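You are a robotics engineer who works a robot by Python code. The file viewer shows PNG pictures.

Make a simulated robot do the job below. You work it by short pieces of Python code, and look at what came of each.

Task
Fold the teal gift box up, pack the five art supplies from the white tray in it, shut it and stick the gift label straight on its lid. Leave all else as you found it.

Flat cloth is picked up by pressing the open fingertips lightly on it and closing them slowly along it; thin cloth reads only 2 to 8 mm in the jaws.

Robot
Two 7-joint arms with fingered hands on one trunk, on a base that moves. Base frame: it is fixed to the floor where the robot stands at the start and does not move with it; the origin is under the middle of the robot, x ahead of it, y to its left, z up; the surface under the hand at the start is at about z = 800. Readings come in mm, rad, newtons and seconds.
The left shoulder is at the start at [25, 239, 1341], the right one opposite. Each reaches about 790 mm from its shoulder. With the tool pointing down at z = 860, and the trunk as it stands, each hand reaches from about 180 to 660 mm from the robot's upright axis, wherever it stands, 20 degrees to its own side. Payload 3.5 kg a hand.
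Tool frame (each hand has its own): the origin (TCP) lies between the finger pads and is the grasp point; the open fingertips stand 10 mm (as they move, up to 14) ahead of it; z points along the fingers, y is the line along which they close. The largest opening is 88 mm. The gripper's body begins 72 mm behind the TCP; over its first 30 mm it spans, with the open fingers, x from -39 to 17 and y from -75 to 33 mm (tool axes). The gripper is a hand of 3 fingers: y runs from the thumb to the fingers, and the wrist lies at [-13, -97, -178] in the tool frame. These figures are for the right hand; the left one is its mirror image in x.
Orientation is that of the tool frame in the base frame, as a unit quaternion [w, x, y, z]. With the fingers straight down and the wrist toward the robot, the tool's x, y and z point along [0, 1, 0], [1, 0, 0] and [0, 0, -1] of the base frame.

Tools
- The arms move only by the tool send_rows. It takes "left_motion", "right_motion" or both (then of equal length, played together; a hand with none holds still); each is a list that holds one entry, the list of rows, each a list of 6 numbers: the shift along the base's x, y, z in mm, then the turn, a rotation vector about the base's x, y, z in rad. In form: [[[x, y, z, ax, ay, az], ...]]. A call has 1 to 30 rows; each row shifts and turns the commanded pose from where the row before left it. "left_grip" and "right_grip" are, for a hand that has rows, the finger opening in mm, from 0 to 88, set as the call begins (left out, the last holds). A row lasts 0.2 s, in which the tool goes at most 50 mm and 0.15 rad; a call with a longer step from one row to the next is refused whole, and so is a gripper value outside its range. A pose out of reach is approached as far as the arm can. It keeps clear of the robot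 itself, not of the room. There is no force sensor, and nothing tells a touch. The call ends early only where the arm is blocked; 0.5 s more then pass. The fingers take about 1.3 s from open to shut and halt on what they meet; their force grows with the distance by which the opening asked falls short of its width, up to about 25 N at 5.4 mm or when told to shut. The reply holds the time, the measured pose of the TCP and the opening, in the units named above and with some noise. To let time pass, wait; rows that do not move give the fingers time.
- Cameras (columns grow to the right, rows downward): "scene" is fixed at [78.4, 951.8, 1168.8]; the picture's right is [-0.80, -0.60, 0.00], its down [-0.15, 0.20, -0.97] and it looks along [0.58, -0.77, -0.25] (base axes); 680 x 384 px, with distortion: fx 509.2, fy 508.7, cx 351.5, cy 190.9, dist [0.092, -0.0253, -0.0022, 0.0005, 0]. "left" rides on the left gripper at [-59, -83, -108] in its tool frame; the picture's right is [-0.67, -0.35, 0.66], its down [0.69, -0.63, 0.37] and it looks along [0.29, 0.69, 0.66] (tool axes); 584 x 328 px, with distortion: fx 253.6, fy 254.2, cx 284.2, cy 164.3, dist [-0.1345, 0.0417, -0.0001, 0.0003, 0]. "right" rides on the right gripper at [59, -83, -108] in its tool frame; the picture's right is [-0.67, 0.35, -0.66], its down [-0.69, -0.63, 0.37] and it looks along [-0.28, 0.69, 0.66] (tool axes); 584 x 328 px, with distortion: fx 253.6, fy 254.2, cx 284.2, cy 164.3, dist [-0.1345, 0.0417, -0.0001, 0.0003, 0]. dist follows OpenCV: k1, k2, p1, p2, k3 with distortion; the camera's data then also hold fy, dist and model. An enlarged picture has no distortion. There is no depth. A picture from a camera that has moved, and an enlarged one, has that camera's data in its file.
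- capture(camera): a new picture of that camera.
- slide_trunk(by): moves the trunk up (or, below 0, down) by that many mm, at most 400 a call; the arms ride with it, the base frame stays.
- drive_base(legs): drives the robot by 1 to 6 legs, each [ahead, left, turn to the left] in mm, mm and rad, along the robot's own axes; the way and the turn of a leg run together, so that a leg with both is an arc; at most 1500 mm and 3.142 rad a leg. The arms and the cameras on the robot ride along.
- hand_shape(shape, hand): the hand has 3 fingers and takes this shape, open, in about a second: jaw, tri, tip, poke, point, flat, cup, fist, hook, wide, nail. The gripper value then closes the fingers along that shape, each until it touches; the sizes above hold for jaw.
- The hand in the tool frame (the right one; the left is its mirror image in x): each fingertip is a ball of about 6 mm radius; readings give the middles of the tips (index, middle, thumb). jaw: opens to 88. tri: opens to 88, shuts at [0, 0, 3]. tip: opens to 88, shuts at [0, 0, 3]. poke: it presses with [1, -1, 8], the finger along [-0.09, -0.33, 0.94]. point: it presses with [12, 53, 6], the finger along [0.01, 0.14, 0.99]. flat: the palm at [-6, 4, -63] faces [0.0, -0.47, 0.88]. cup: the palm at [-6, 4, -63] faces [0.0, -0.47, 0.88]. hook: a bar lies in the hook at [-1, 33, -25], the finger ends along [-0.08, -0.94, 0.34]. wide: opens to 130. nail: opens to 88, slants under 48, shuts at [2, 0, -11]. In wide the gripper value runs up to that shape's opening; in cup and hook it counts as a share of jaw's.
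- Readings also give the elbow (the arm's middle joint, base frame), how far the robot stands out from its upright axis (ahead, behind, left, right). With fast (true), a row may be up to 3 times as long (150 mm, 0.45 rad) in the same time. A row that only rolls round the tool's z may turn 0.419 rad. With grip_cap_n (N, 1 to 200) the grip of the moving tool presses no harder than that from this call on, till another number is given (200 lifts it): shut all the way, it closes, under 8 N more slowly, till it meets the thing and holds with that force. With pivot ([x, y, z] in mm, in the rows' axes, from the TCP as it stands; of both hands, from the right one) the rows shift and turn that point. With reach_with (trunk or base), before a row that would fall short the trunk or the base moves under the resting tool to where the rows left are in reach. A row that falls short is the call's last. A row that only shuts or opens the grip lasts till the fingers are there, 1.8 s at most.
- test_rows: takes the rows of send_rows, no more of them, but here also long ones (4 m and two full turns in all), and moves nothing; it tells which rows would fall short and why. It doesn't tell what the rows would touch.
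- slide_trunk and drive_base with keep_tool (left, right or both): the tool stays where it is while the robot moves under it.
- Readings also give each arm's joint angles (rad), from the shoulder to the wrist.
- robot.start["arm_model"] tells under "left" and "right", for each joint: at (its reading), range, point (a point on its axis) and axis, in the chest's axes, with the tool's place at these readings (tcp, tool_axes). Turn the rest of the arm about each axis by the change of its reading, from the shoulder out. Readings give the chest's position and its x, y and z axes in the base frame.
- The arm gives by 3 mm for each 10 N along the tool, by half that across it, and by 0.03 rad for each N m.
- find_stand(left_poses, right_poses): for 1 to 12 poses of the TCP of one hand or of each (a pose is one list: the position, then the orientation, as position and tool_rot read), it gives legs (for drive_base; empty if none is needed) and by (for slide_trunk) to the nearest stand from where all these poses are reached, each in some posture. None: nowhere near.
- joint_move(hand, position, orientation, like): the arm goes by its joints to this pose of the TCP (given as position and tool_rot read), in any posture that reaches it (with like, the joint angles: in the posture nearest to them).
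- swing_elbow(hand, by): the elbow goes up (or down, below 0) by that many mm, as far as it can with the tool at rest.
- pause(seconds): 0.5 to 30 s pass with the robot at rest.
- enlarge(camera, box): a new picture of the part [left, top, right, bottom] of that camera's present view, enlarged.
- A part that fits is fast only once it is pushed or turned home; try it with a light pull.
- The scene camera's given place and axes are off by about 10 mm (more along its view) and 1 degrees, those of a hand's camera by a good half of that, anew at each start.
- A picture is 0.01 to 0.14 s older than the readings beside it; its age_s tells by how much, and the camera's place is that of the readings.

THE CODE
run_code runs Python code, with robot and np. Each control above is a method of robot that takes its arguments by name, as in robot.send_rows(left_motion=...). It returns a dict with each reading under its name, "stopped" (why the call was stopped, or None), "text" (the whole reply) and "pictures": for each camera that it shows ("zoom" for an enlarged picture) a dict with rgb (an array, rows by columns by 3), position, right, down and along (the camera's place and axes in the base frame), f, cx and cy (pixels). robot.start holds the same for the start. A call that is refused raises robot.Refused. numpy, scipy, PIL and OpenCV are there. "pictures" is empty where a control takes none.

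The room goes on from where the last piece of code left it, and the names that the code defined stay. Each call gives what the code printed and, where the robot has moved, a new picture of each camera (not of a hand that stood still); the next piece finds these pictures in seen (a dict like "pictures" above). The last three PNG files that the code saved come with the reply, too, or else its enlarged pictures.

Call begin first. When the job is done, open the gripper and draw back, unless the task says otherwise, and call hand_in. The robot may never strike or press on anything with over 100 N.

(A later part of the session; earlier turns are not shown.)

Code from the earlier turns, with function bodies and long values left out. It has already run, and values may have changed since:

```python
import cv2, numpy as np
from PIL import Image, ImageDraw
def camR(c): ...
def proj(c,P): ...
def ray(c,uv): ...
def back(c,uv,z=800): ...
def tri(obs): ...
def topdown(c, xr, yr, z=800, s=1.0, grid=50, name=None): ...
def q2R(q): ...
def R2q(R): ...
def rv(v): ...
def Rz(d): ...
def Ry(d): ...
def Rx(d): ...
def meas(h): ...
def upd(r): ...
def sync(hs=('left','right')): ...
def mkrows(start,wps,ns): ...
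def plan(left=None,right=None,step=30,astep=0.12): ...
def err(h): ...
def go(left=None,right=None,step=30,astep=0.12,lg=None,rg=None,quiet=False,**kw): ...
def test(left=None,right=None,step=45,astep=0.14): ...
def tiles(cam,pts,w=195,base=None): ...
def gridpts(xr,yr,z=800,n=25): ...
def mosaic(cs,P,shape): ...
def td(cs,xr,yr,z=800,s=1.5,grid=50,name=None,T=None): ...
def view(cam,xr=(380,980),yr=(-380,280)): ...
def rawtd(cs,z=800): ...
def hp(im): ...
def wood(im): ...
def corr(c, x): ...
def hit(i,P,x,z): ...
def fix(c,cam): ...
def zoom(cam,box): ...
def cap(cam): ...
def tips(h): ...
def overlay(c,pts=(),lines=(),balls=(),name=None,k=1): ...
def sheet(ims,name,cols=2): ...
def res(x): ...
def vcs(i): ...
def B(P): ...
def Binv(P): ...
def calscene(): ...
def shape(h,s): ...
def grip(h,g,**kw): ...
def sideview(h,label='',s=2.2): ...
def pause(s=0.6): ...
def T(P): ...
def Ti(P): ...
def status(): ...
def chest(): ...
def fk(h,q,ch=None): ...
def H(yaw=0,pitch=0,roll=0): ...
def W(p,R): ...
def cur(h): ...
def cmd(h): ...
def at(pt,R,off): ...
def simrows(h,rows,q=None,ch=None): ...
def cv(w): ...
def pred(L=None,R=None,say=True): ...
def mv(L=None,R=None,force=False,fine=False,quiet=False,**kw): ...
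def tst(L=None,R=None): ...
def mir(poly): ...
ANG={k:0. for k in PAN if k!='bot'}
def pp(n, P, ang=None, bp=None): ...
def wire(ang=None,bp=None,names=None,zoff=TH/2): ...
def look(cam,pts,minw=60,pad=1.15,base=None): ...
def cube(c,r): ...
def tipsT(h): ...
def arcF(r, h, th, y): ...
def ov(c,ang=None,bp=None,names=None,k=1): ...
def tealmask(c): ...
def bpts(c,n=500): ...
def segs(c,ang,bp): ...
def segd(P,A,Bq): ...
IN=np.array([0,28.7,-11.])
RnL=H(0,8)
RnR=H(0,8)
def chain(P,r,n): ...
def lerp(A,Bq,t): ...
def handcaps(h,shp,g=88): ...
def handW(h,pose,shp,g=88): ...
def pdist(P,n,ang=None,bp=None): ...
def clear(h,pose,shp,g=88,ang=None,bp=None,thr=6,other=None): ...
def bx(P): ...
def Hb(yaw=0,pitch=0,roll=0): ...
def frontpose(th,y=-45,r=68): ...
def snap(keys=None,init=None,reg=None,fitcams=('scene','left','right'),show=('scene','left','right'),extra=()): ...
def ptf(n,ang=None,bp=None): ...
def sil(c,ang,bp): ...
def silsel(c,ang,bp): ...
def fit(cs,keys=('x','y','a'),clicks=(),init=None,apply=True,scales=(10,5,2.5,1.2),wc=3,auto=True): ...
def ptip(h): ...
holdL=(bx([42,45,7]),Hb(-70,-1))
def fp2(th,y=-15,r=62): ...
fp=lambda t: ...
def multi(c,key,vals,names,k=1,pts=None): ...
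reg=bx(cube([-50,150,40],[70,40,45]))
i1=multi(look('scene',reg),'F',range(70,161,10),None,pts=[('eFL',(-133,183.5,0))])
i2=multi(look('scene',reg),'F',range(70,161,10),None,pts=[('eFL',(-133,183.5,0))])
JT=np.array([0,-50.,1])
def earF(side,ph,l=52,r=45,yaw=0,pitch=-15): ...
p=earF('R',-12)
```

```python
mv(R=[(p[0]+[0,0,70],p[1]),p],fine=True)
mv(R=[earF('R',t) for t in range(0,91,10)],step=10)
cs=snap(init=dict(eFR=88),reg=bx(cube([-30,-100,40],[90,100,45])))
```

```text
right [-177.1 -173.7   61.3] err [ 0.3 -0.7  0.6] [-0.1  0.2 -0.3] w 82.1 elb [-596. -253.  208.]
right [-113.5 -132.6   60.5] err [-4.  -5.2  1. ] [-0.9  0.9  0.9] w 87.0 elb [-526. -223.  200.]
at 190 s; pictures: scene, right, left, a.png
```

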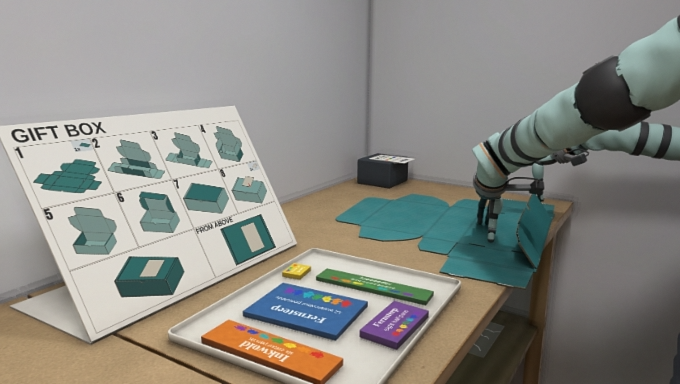

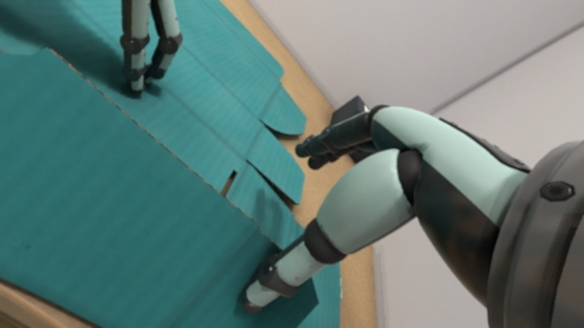

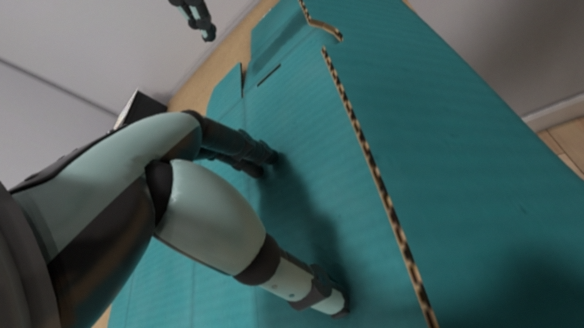

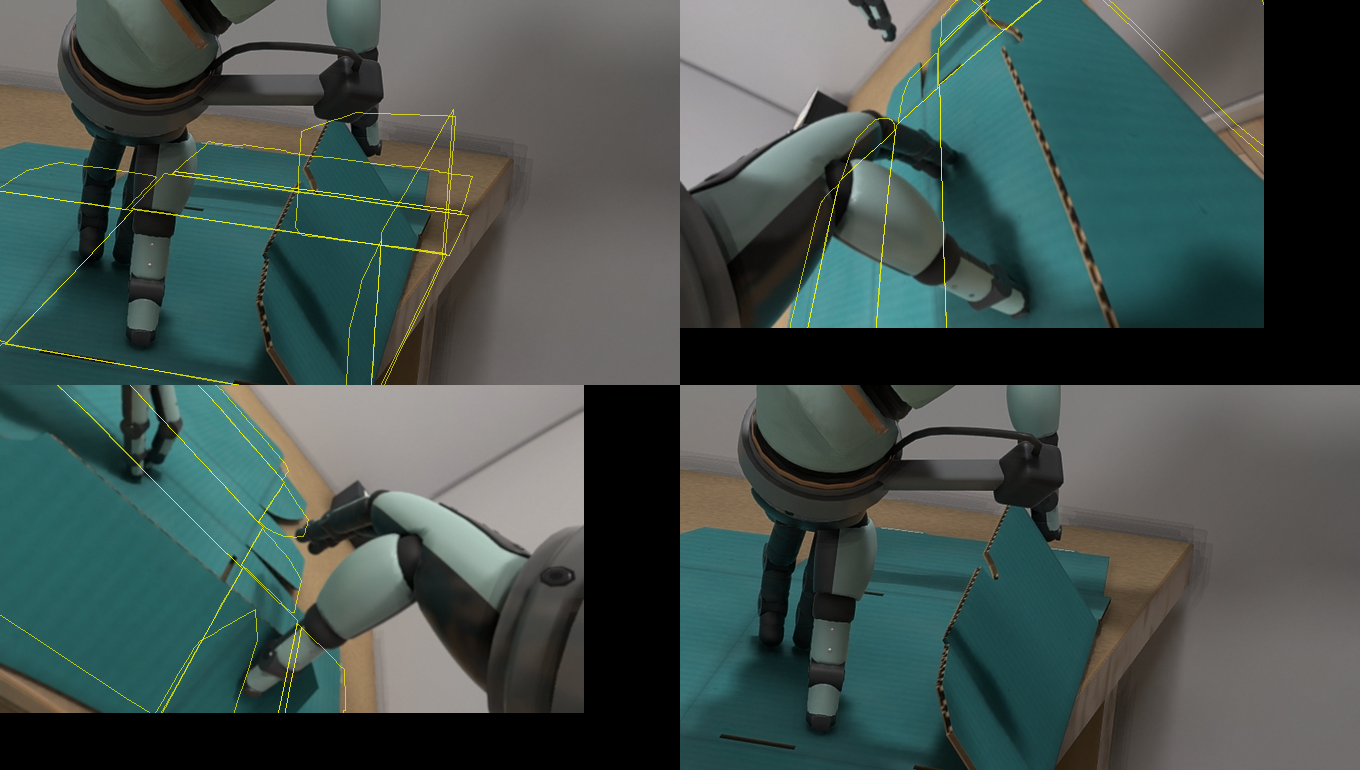

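```python
z1=look('right',bx(cube([-50,-150,30],[40,50,35])))
mv(R=[earF('R',t) for t in range(80,-21,-20)],step=12)
mv(R=(cmd('right')[0]+[0,20,80],None))
cs=snap(init=dict(eFR=0),extra=[z1])
```

```text
right [-184.4 -170.2   59.8] err [-0.3  0.2 -1. ] [-0.   0.1  0.2] w 87.0 elb [-605. -251.  206.]
right [-182.8 -149.7  142.5] err [1.4 0.7 1.7] [-0.   0.1  0.2] w 86.8 elb [-584. -248.  209.]
at 195 s; pictures: scene, right, left, a.png
```

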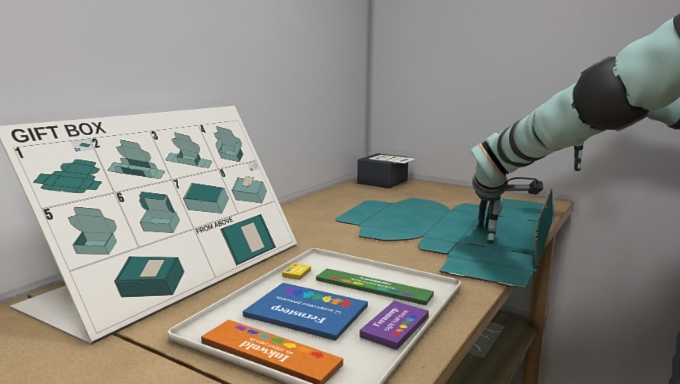

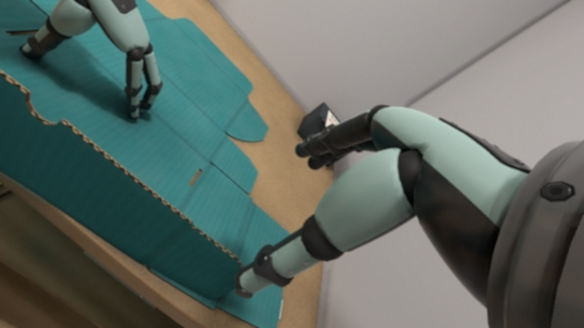

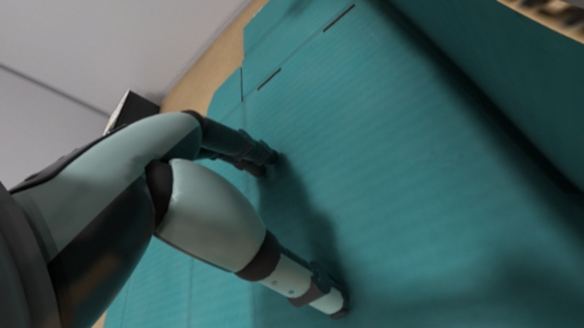

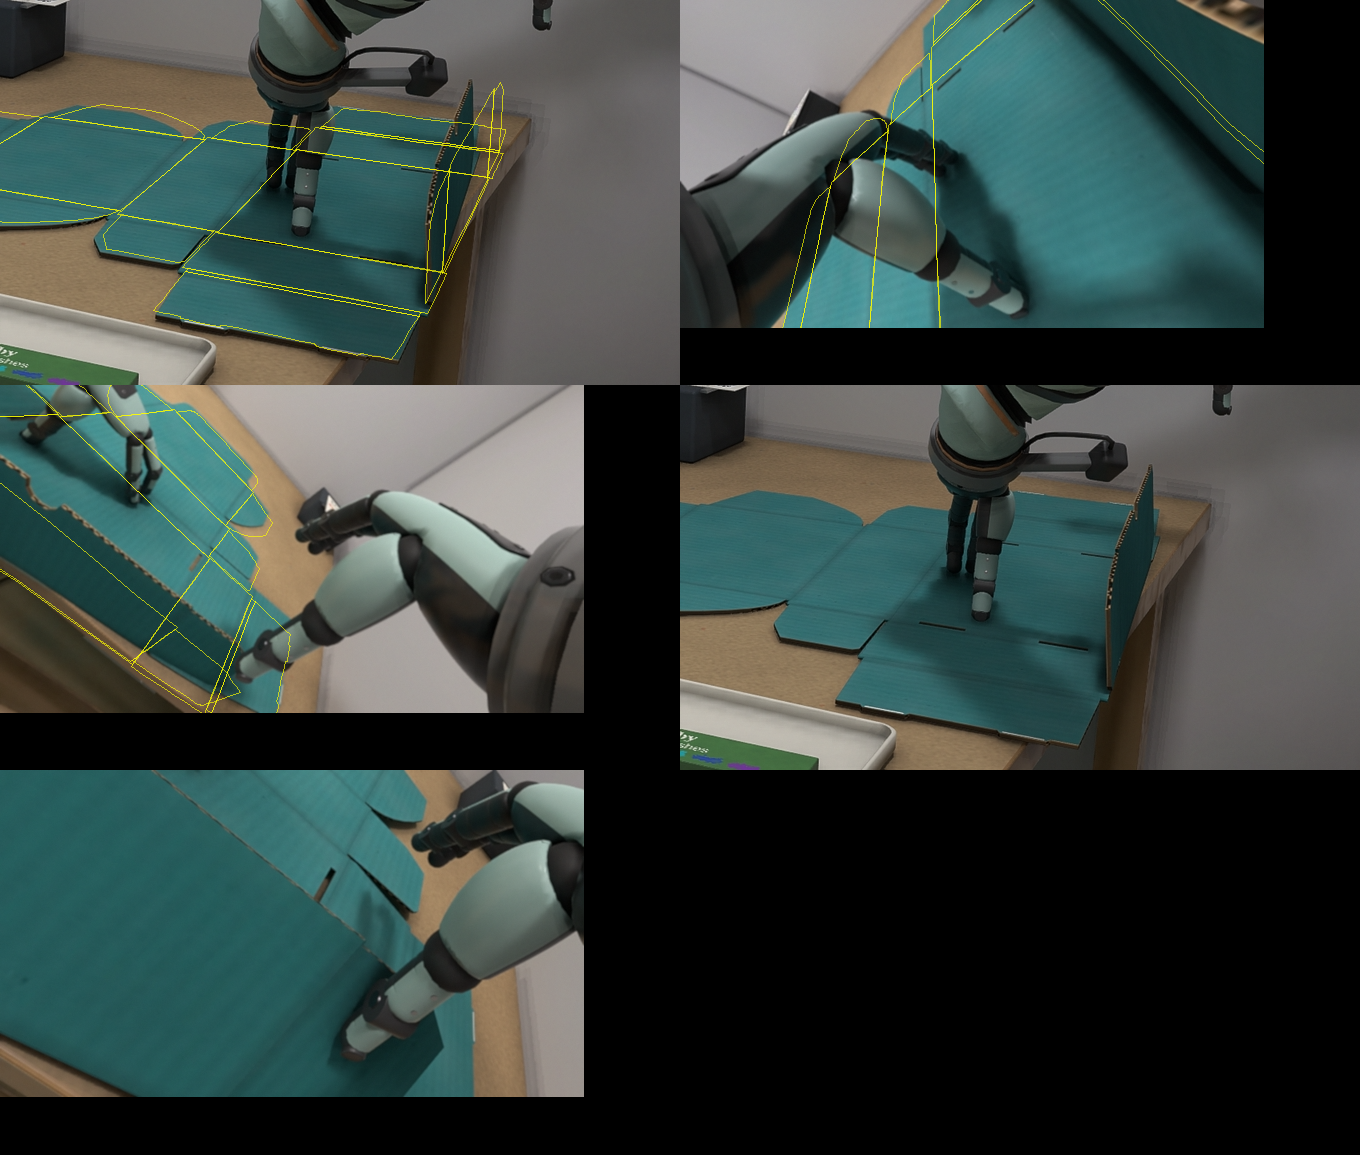

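```python
c=cs['scene']
fit([],('x','y','a','F'),clicks=[(c,'IL',(70.5,269,1.5),(156,317)),(c,'IL',(-70.5,269,1.5),(399,359)),(c,'bot',(-56,109,1.5),(408,264)),(c,'bot',(56,109,1.5),(239,238)),(c,'B',(151,-108,1.5),(184,141)),(c,'eFL',(-133,183.5,0),(428,222))])
sheet([ov(cs[k]) for k in cs],'a.png')
def earF(side,ph,yaw=None):
    s_=1 if side=='L' else -1
    r=np.interp(ph,[0,40,90],[11,20,48]);l=np.interp(ph,[40,90],[61,54]);pitch=np.interp(ph,[0,45,90],[-35,-30,-15])
    yaw=np.interp(ph,[0,60],[0,20])*-s_ if yaw is None else yaw
    return at(pp('eF'+side,[-76-r,s_*(112.5+l),-8],{'eF'+side:ph,'F':90}),H(yaw,pitch),JT)
for ph in(-10,0,20,40,60,90,110,128): print(ph,earF('R',ph)[0].round(),clear('right',earF('R',ph),'jaw',88,{'eFR':max(ph,0),'F':90},other=handW('left',cur('left'),'jaw')))
p=earF('R',-12)
pred(R=[(p[0]+[0,0,90],p[1]),p]+[earF('R',t) for t in(0,30,60,90,128)])
```

```text
fit {'x': -131.7, 'y': -3.9, 'a': 6.8, 'F': 94.3} median 0.83
-10 [-165. -185.   42.] 
0 [-154. -186.   42.] thumb-SR:6 thumb-eFR:0
20 [-132. -178.   45.] thumb-eFR:1
40 [-114. -162.   48.] thumb-eFR:0
60 [-101. -140.   55.] thumb-eFR:1
90 [ -94. -110.   63.] thumb-eFR:-0
110 [-97. -91.  63.] thumb-eFR:-1
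128 [-105.  -76.   63.] thumb-eFR:-1
pred right elbow end [-475. -285.  249.] min y -313.0 min z 193.0 q [ 0.31  0.64 -0.61  1.65  0.54 -0.77  0.65] short 0.0 FLAG
at 195 s; pictures: a.png
```

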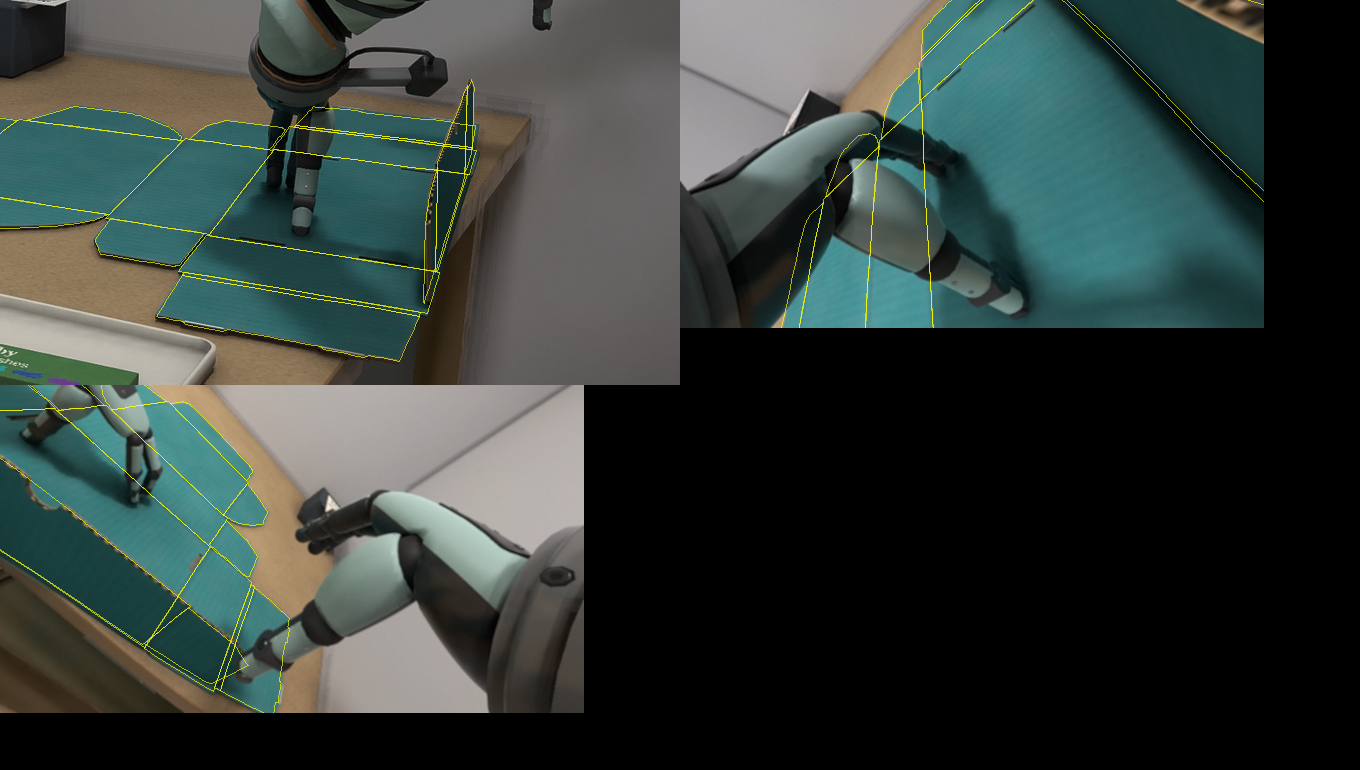

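```python
upd(robot.swing_elbow(hand='right',by=-60));sync('right');status()
eR=lambda t:earF('R',t,yaw=np.interp(t,[0,60],[-5,5]))
for ph in(0,20,40,60,90,110,128): print(ph,clear('right',eR(ph),'jaw',88,{'eFR':max(ph,0),'F':90},other=handW('left',cur('left'),'jaw')))
p=eR(-12)
pred(R=[(p[0]+[0,0,90],p[1]),p]+[eR(t) for t in(0,30,60,90,128)])
```

```text
left tcpT [-103.1   36.3   10.6] elbowT [-324.  307.  318.] q [1.019, 0.072, -1.297, 0.674, 1.67, -0.607, -0.459] jaw 87.6
right tcpT [-182.9 -150.2  142. ] elbowT [-585. -156.  177.] q [-0.073, 0.101, 0.089, 2.149, 0.602, -1.363, 0.279] jaw 86.7
baseT [-604.  116.] out [540.0, 246.0, 304.0, 344.0] rightmost -228 chest [-624.  115.  482.] [-356.0, 98.0]
0 thumb-SR:6 thumb-eFR:0
20 thumb-eFR:1
40 thumb-eFR:0
60 thumb-eFR:1
90 thumb-eFR:-1
110 thumb-eFR:-1
128 thumb-eFR:-1
pred right elbow end [-528. -132.  185.] min y -185.0 min z 181.0 q [ 0.12  0.03 -0.03  1.67  0.32 -1.    0.24] short 0.0
at 196 s; pictures: scene
```

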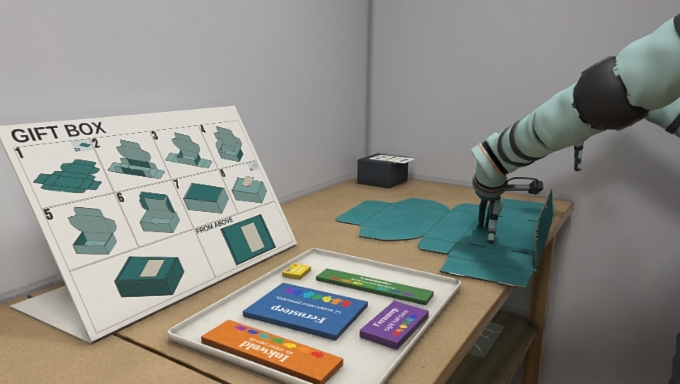

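```python
mv(R=[(p[0]+[0,0,90],p[1]),p],fine=True)
mv(L=(cmd('left')[0]+[0,0,-1],None))
mv(R=[eR(t) for t in range(0,41,5)],step=6)
z1=look('right',bx(cube([-60,-150,35],[30,50,40])))
cs=snap(init=dict(eFR=38,F=92),reg=bx(cube([-30,-100,40],[90,100,45])),extra=[ov(z1,{'eFR':38,'F':92})])
```

```text
right [-165.7 -188.5   41.1] err [ 1.5 -0.4 -0.9] [0.1 0.2 0.2] w 86.6 elb [-632. -173.  188.]
left [-102.9   36.5   10.5] err [-0.1 -2.3  4.5] [-0.7 -0.8 -0.3] w 83.3 elb [-323.  305.  319.]
right [-112.4 -170.2   48. ] err [0.  0.8 0.2] [-0.2  0.1  0.1] w 79.4 elb [-568. -215.  191.]
at 202 s; pictures: scene, right, left, a.png
```

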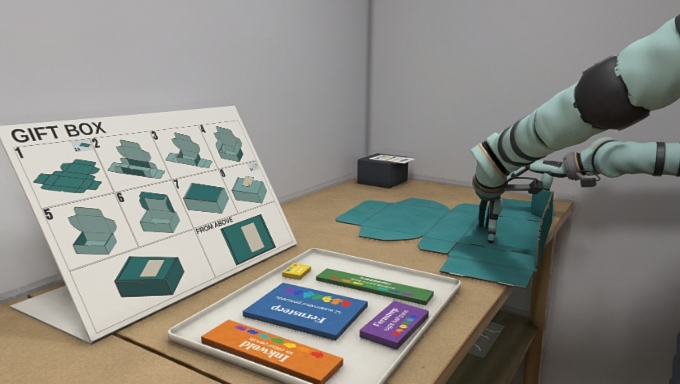

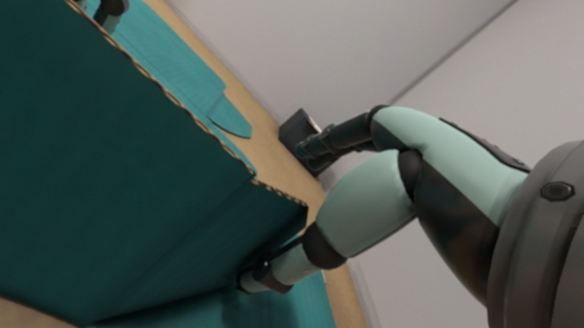

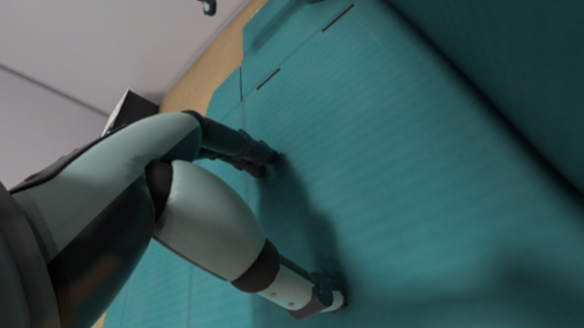

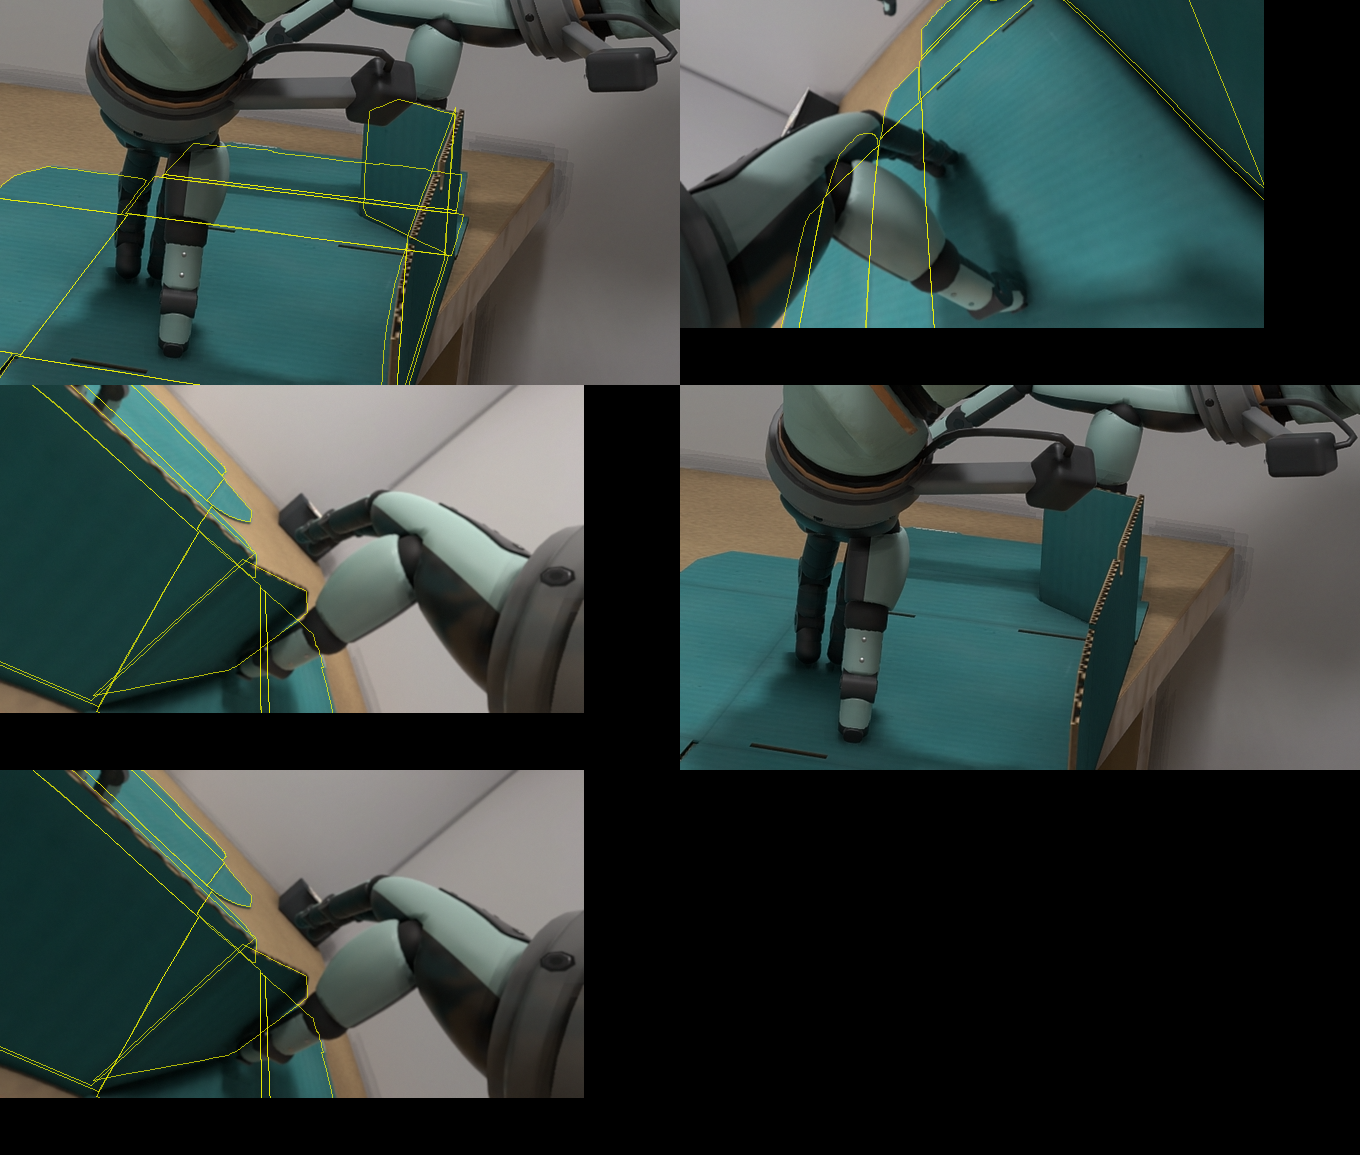

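```python
mv(R=[eR(t) for t in range(45,131,5)],step=8)
reg=bx(cube([-45,-110,40],[40,50,45]))
ptsR=[('eFR',(-145,-158,0)),('eFR',(-83,-183.5,0))]
ANG['F']=90
i1=multi(look('scene',reg),'eFR',range(70,141,10),None,pts=ptsR);j1=multi(look('right',reg),'eFR',range(70,141,10),None,pts=ptsR)
mv(R=[eR(t) for t in range(120,59,-10)],step=10)
mv(R=(cmd('right')[0]+[0,0,70],H(0,-5)))
i2=multi(look('scene',reg),'eFR',range(70,141,10),None,pts=ptsR);j2=multi(look('right',reg),'eFR',range(70,141,10),None,pts=ptsR)
sheet([i1,j1,i2,j2],'a.png')
```

```text
right [-102.8  -85.9   65. ] err [0.4 0.6 1.6] [ 0.1 -0.   0. ] w 77.1 elb [-515. -189.  193.]
right [ -99.1 -151.6   54.9] err [-0.3 -0.6  0.2] [0.1 0.1 0.1] w 81.7 elb [-543. -227.  202.]
right [ -99.1 -151.8  126.7] err [-0.3 -0.8  2. ] [-0.   0.2  0.1] w 81.8 elb [-483. -221.  214.]
at 212 s; pictures: scene, right, a.png
```

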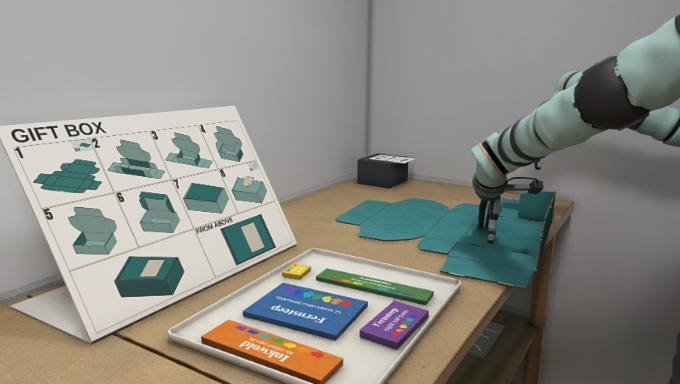

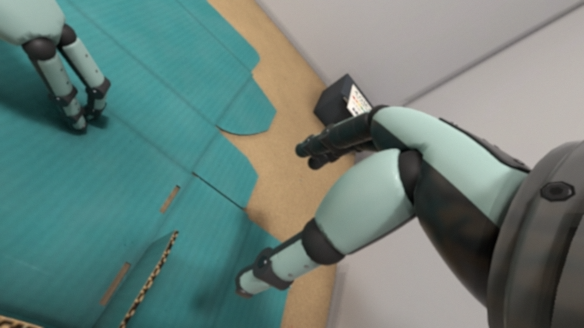

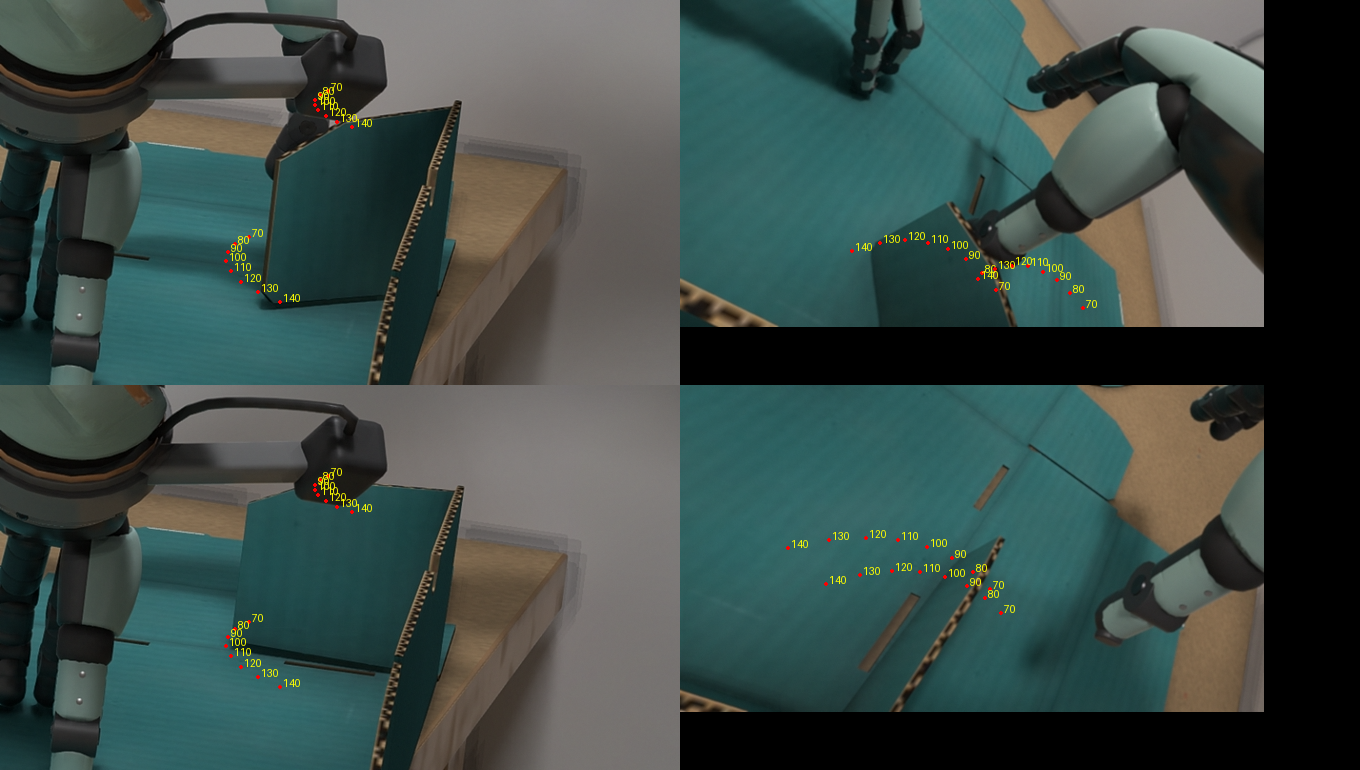

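```python
ANG['eFR']=87
holdR=(bx([35,-30,7]),Hb(45,-1))
eL=lambda t:earF('L',t,yaw=np.interp(t,[0,60],[5,-5]))
for ph in(0,20,40,60,90,110,130): print(ph,clear('left',eL(ph),'jaw',88,{'eFL':max(ph,0),'F':90},other=handW('right',holdR,'jaw')))
print(clear('right',holdR,'jaw'))
p=eL(-12)
mv(L=(cmd('left')[0]+[0,0,20],None),step=8);sync()
mv(L=[(cmd('left')[0]+[0,30,90],None),(p[0]+[0,0,100],p[1])])
pred(R=[(holdR[0]+[0,0,100],holdR[1]),holdR])
mv(R=[(holdR[0]+[0,0,100],holdR[1]),(holdR[0]+[0,0,14],holdR[1])],fine=True)
mv(R=holdR,step=4)
mv(L=p,fine=True)
cs=snap(reg=bx(cube([-30,100,40],[90,100,45])))
```

```text
0 thumb-SL:6 thumb-eFL:1
20 thumb-eFL:0
40 thumb-eFL:0
60 thumb-eFL:0
90 thumb-eFL:-0
110 thumb-eFL:-1
130 thumb-eFL:-1
index-B:4 index-bot:-3 middle-B:-3 middle-bot:-3 thumb-bot:-4 thumb-table:-1
left [-104.    36.9   25.1] err [-1.1 -1.9 -0.9] [ 0.2 -0.  -0.3] w 83.0 elb [-313.  321.  326.]
left [-207.2  157.6  142.9] err [0.2 0.  0.9] [-0.1 -0.2 -0.1] w 83.1 elb [-493.  422.  197.]
pred right elbow end [-420. -192.  233.] min y -234.0 min z 216.0 q [ 0.48  0.31 -0.36  1.16  1.18 -1.12 -0.43] short 0.0 
right [-95.1 -28.2  22.6] err [-1.7  1.4  1.6] [0.1 0.1 0.3] w 81.8 elb [-420. -199.  237.]
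right [-95.  -28.   10.3] err [-1.6  1.5  3.3] [ 0.2 -0.3  0.4] w 81.7 elb [-421. -196.  236.]
left [-205.4  159.4   42.3] err [2.  1.9 0.3] [0.1 0.4 0.3] w 83.1 elb [-493.  415.  200.]
at 226 s; pictures: scene, right, left, a.png
```

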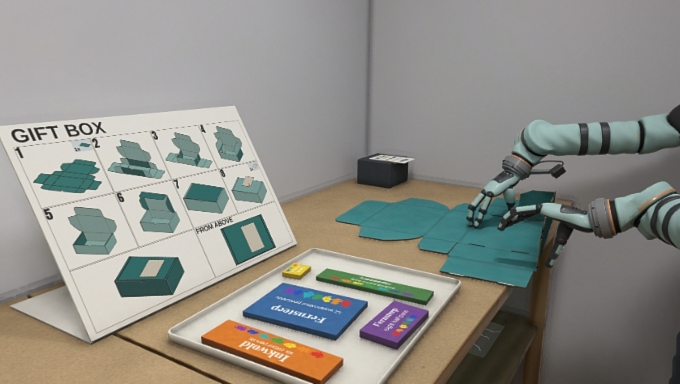

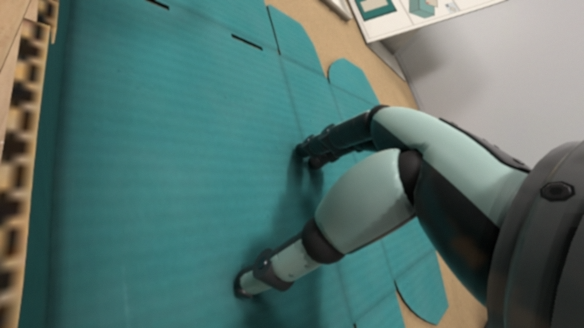

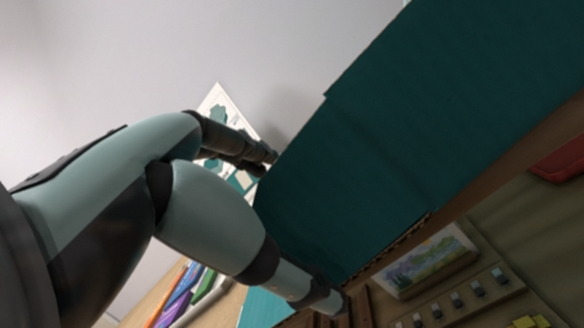

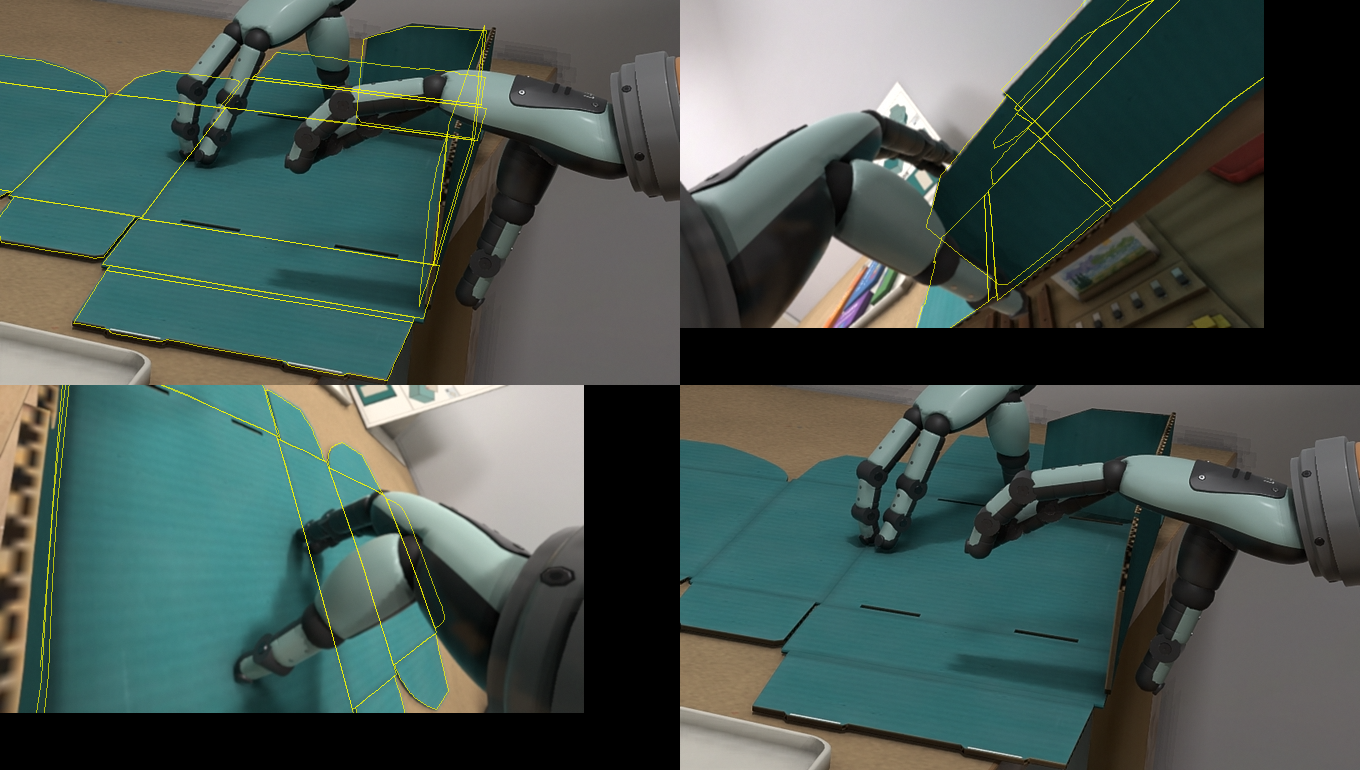

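```python
mv(L=[eL(t) for t in range(0,46,5)],step=6)
reg=bx(cube([-45,120,40],[40,55,45]))
ptsL=[('eFL',(-145,158,0)),('eFL',(-83,183.5,0))]
i0=ov(look('scene',reg),{'eFL':45})
assert np.linalg.norm(err('left')[0])<5
mv(L=[eL(t) for t in range(50,131,5)],step=8)
i1=multi(look('left',reg),'eFL',range(70,141,10),None,pts=ptsL)
mv(L=[eL(t) for t in range(120,59,-10)],step=10)
mv(L=(cmd('left')[0]+[0,0,80],H(-15,0)))
i2=multi(look('scene',reg),'eFL',range(70,141,10),None,pts=ptsL);j2=multi(look('left',reg),'eFL',range(70,141,10),None,pts=ptsL)
sheet([i0,i1,i2,j2],'a.png')
```

```text
left [-146.   151.1   51.4] err [0.7 1.9 1.2] [0.1 0.  0.1] w 83.1 elb [-435.  424.  223.]
left [-122.5   73.6   62.3] err [ 0.6  1.8 -1.1] [0.3 0.1 0.1] w 78.0 elb [-393.  353.  245.]
left [-134.8  139.8   55.2] err [-0.9  3.7  0.5] [-0.1  0.2  0.4] w 87.8 elb [-420.  420.  231.]
left [-132.8  138.5  136.3] err [1.1 2.4 1.6] [0.2 0.1 0. ] w 87.7 elb [-358.  426.  281.]
at 239 s; pictures: scene, right, left, a.png
```

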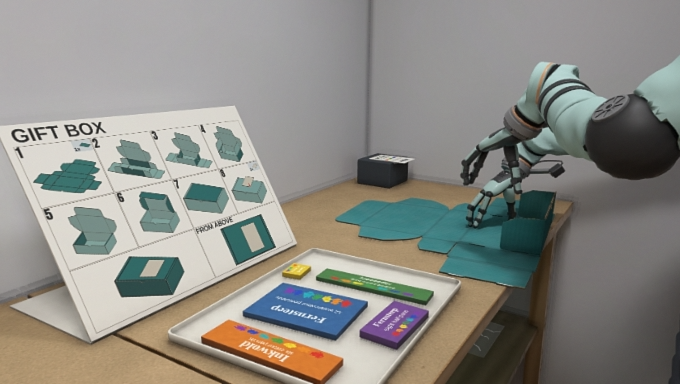

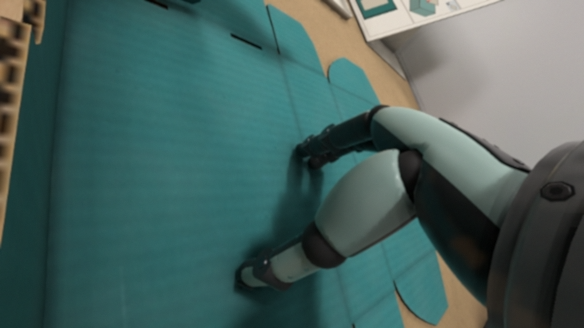

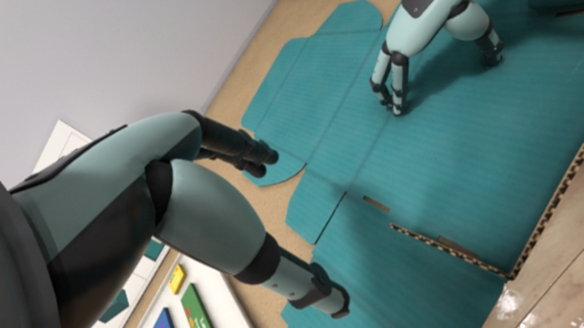

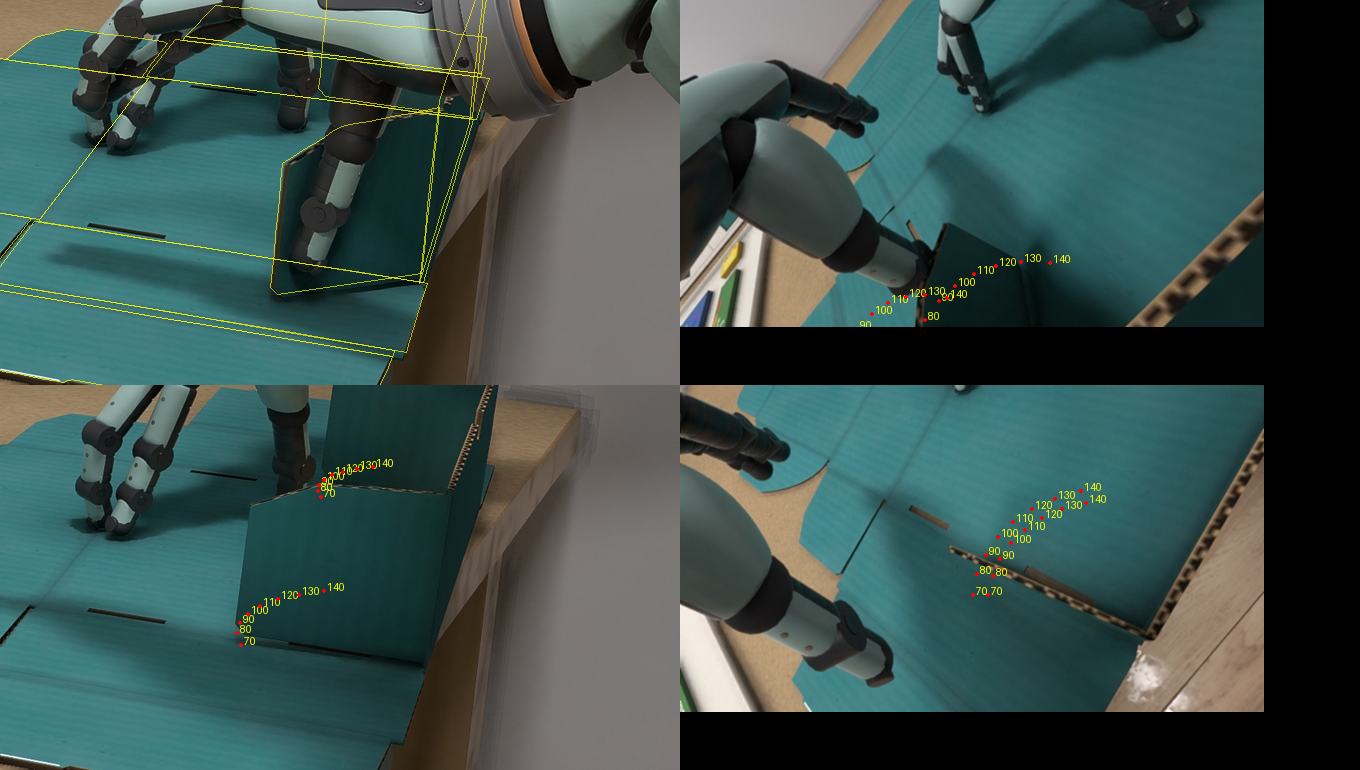

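```python
ANG.update(eFL=86,F=88)
mv(R=(cmd('right')[0]+[0,0,20],None),step=8);sync()
mv(R=[(cmd('right')[0]+[0,0,90],None),([-70,-190,120],H(0,8))],L=([-100,225,130],H(0,8)))
shape('right','nail');shape('left','nail')
upd(robot.send_rows(left_motion=[[[0.]*6]],right_motion=[[[0.]*6]],left_grip=45,right_grip=45));sync()
cs=snap(reg=bx(cube([50,0,30],[200,270,35])))
pred(L=at([-68,222,6],RnL,IN),R=at([-17,-214,6],RnR,IN))
```

```text
right [-95.5 -27.3  27.4] err [-2.1  2.3  0.4] [-0.   0.1  0.2] w 86.5 elb [-420. -204.  238.]
left [-99.8 225.  130.5] err [0.2 0.  0.5] [-0.2  0.2  0.1] w 87.7 elb [-358.  454.  296.]
right [ -70.  -192.7  119.8] err [-0.  -2.7 -0.2] [0.3 0.1 0.1] w 86.5 elb [-422. -256.  258.]
pred left elbow end [-374.  422.  265.] min y 422.0 min z 265.0 q [ 0.68  0.38 -0.94  1.24  0.68 -1.25  1.31] short 0.0 
pred right elbow end [-399. -231.  261.] min y -255.0 min z 256.0 q [ 0.55  0.45 -0.25  0.94  0.8  -1.05  0.37] short 0.0
at 248 s; pictures: scene, right, left, a.png
```

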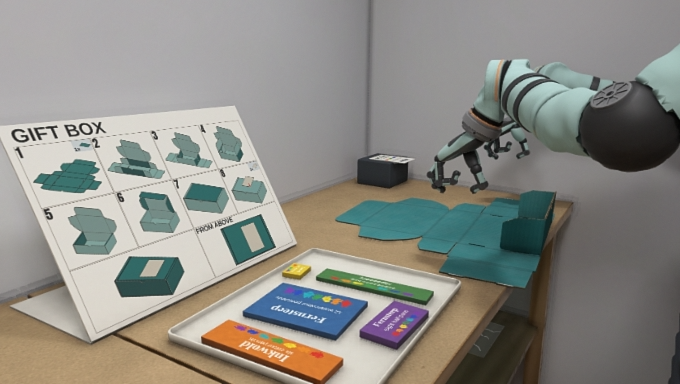

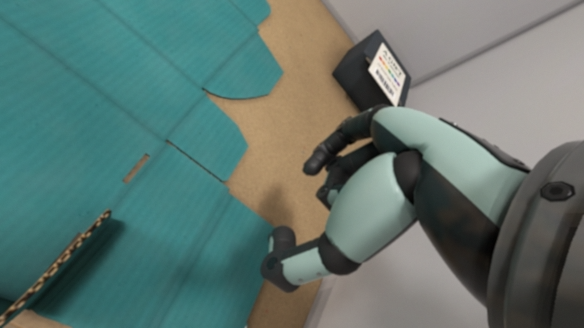

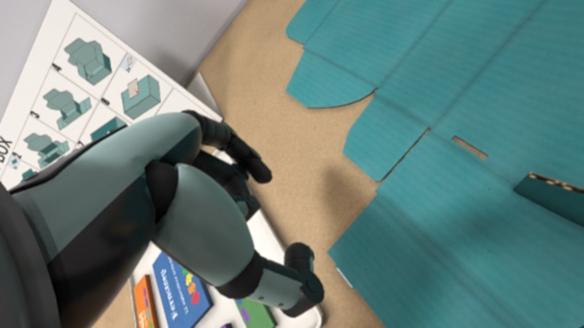

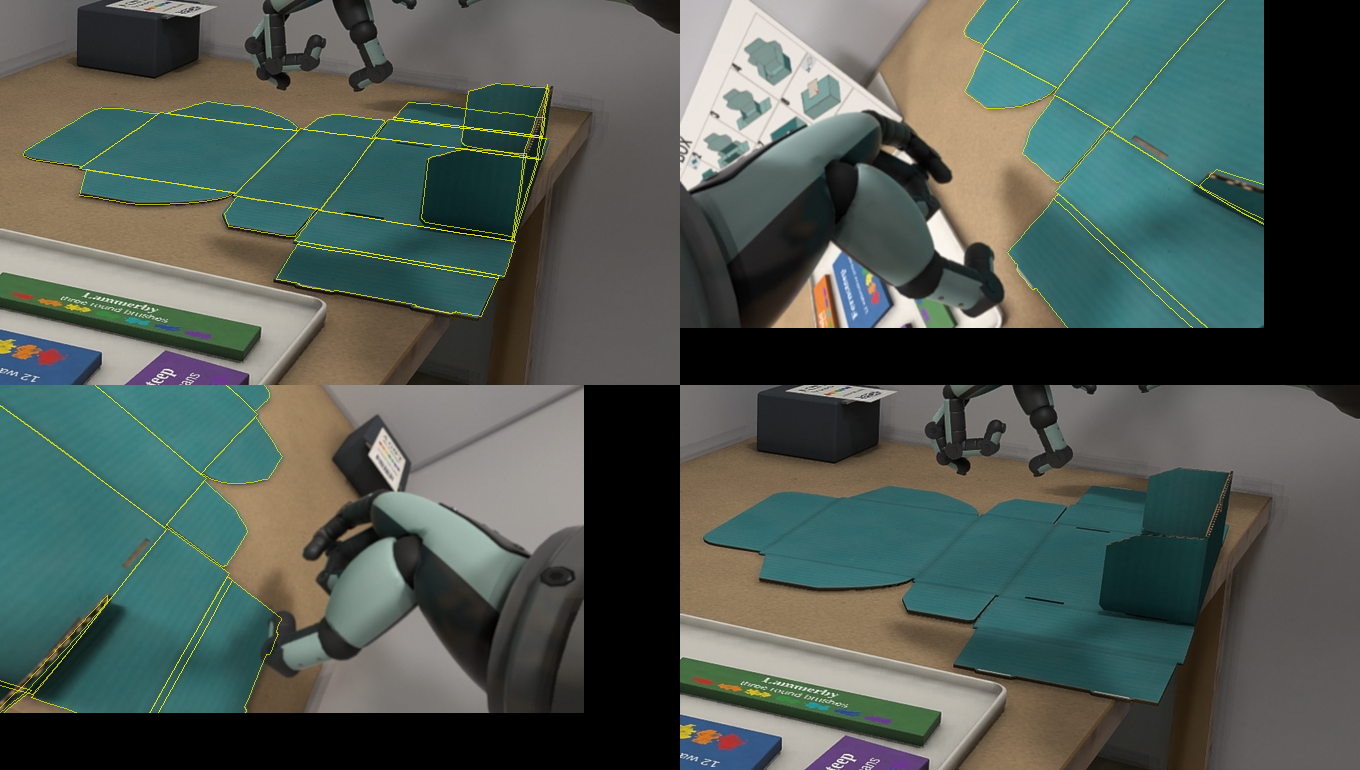

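```python
upd(robot.swing_elbow(hand='right',by=-40));sync()
mv(L=[at([-68,226,60],RnL,IN),at([-68,226,14],RnL,IN)],R=[at([-16,-218,60],RnR,IN),at([-16,-218,14],RnR,IN)],fine=True)
mv(L=at([-68,226,6],RnL,IN),R=at([-16,-218,6],RnR,IN),step=3)
mv(L=[at([-82,226,6],RnL,IN),at([-90,226,6],RnL,IN),at([-103,226,6],RnL,IN)],R=[at([-30,-218,6],RnR,IN),at([-90,-219,6],RnR,IN),at([-103,-219,6],RnR,IN)],step=5)
mv(L=[at([-96,226,10],RnL,IN),at([-96,226,130],RnL,IN)],R=[at([-96,-218,10],RnR,IN),at([-96,-200,130],RnR,IN)],step=15)
cs=snap(('x','y','a'),dict(x=-180,y=0,a=0),reg=cube([-100,0,30],[200,270,35]),fitcams=('scene','left'))
```

```text
left [-99.4 227.1   9.1] err [-1.4  1.1  2. ] [-0.1  0.1  0.1] w 43.8 elb [-380.  428.  265.]
right [ -46.4 -216.4    7. ] err [-0.4  1.6 -0.1] [-0.1 -0.1  0.1] w 44.2 elb [-401. -199.  250.]
left [-97.9 228.2   0.7] err [0.  2.2 1.6] [-0.1  0.1  0.1] w 43.8 elb [-378.  426.  265.]
right [ -46.3 -216.1   -2. ] err [-0.3  1.9 -1.1] [-0.1 -0.2  0.1] w 44.4 elb [-398. -198.  250.]
left [-132.8  226.4   -0.4] err [0.2 0.4 0.5] [ 0.1  0.1 -0. ] w 44.1 elb [-394.  445.  255.]
right [-133.3 -216.5   -0.8] err [-0.3  2.5  0.1] [-0.1 -0.3  0.1] w 44.4 elb [-491. -198.  202.]
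left [-124.1  226.5  124.4] err [1.8 0.5 1.3] [-0.   0.2 -0. ] w 44.1 elb [-377.  463.  281.]
right [-124.8 -197.7  123.5] err [1.1 2.3 0.4] [-0.1 -0.2  0.1] w 44.4 elb [-467. -189.  210.]
fit {'x': -179.5, 'y': 1.8, 'a': 0.0} median 1.07
at 259 s; pictures: scene, right, left, a.png
```

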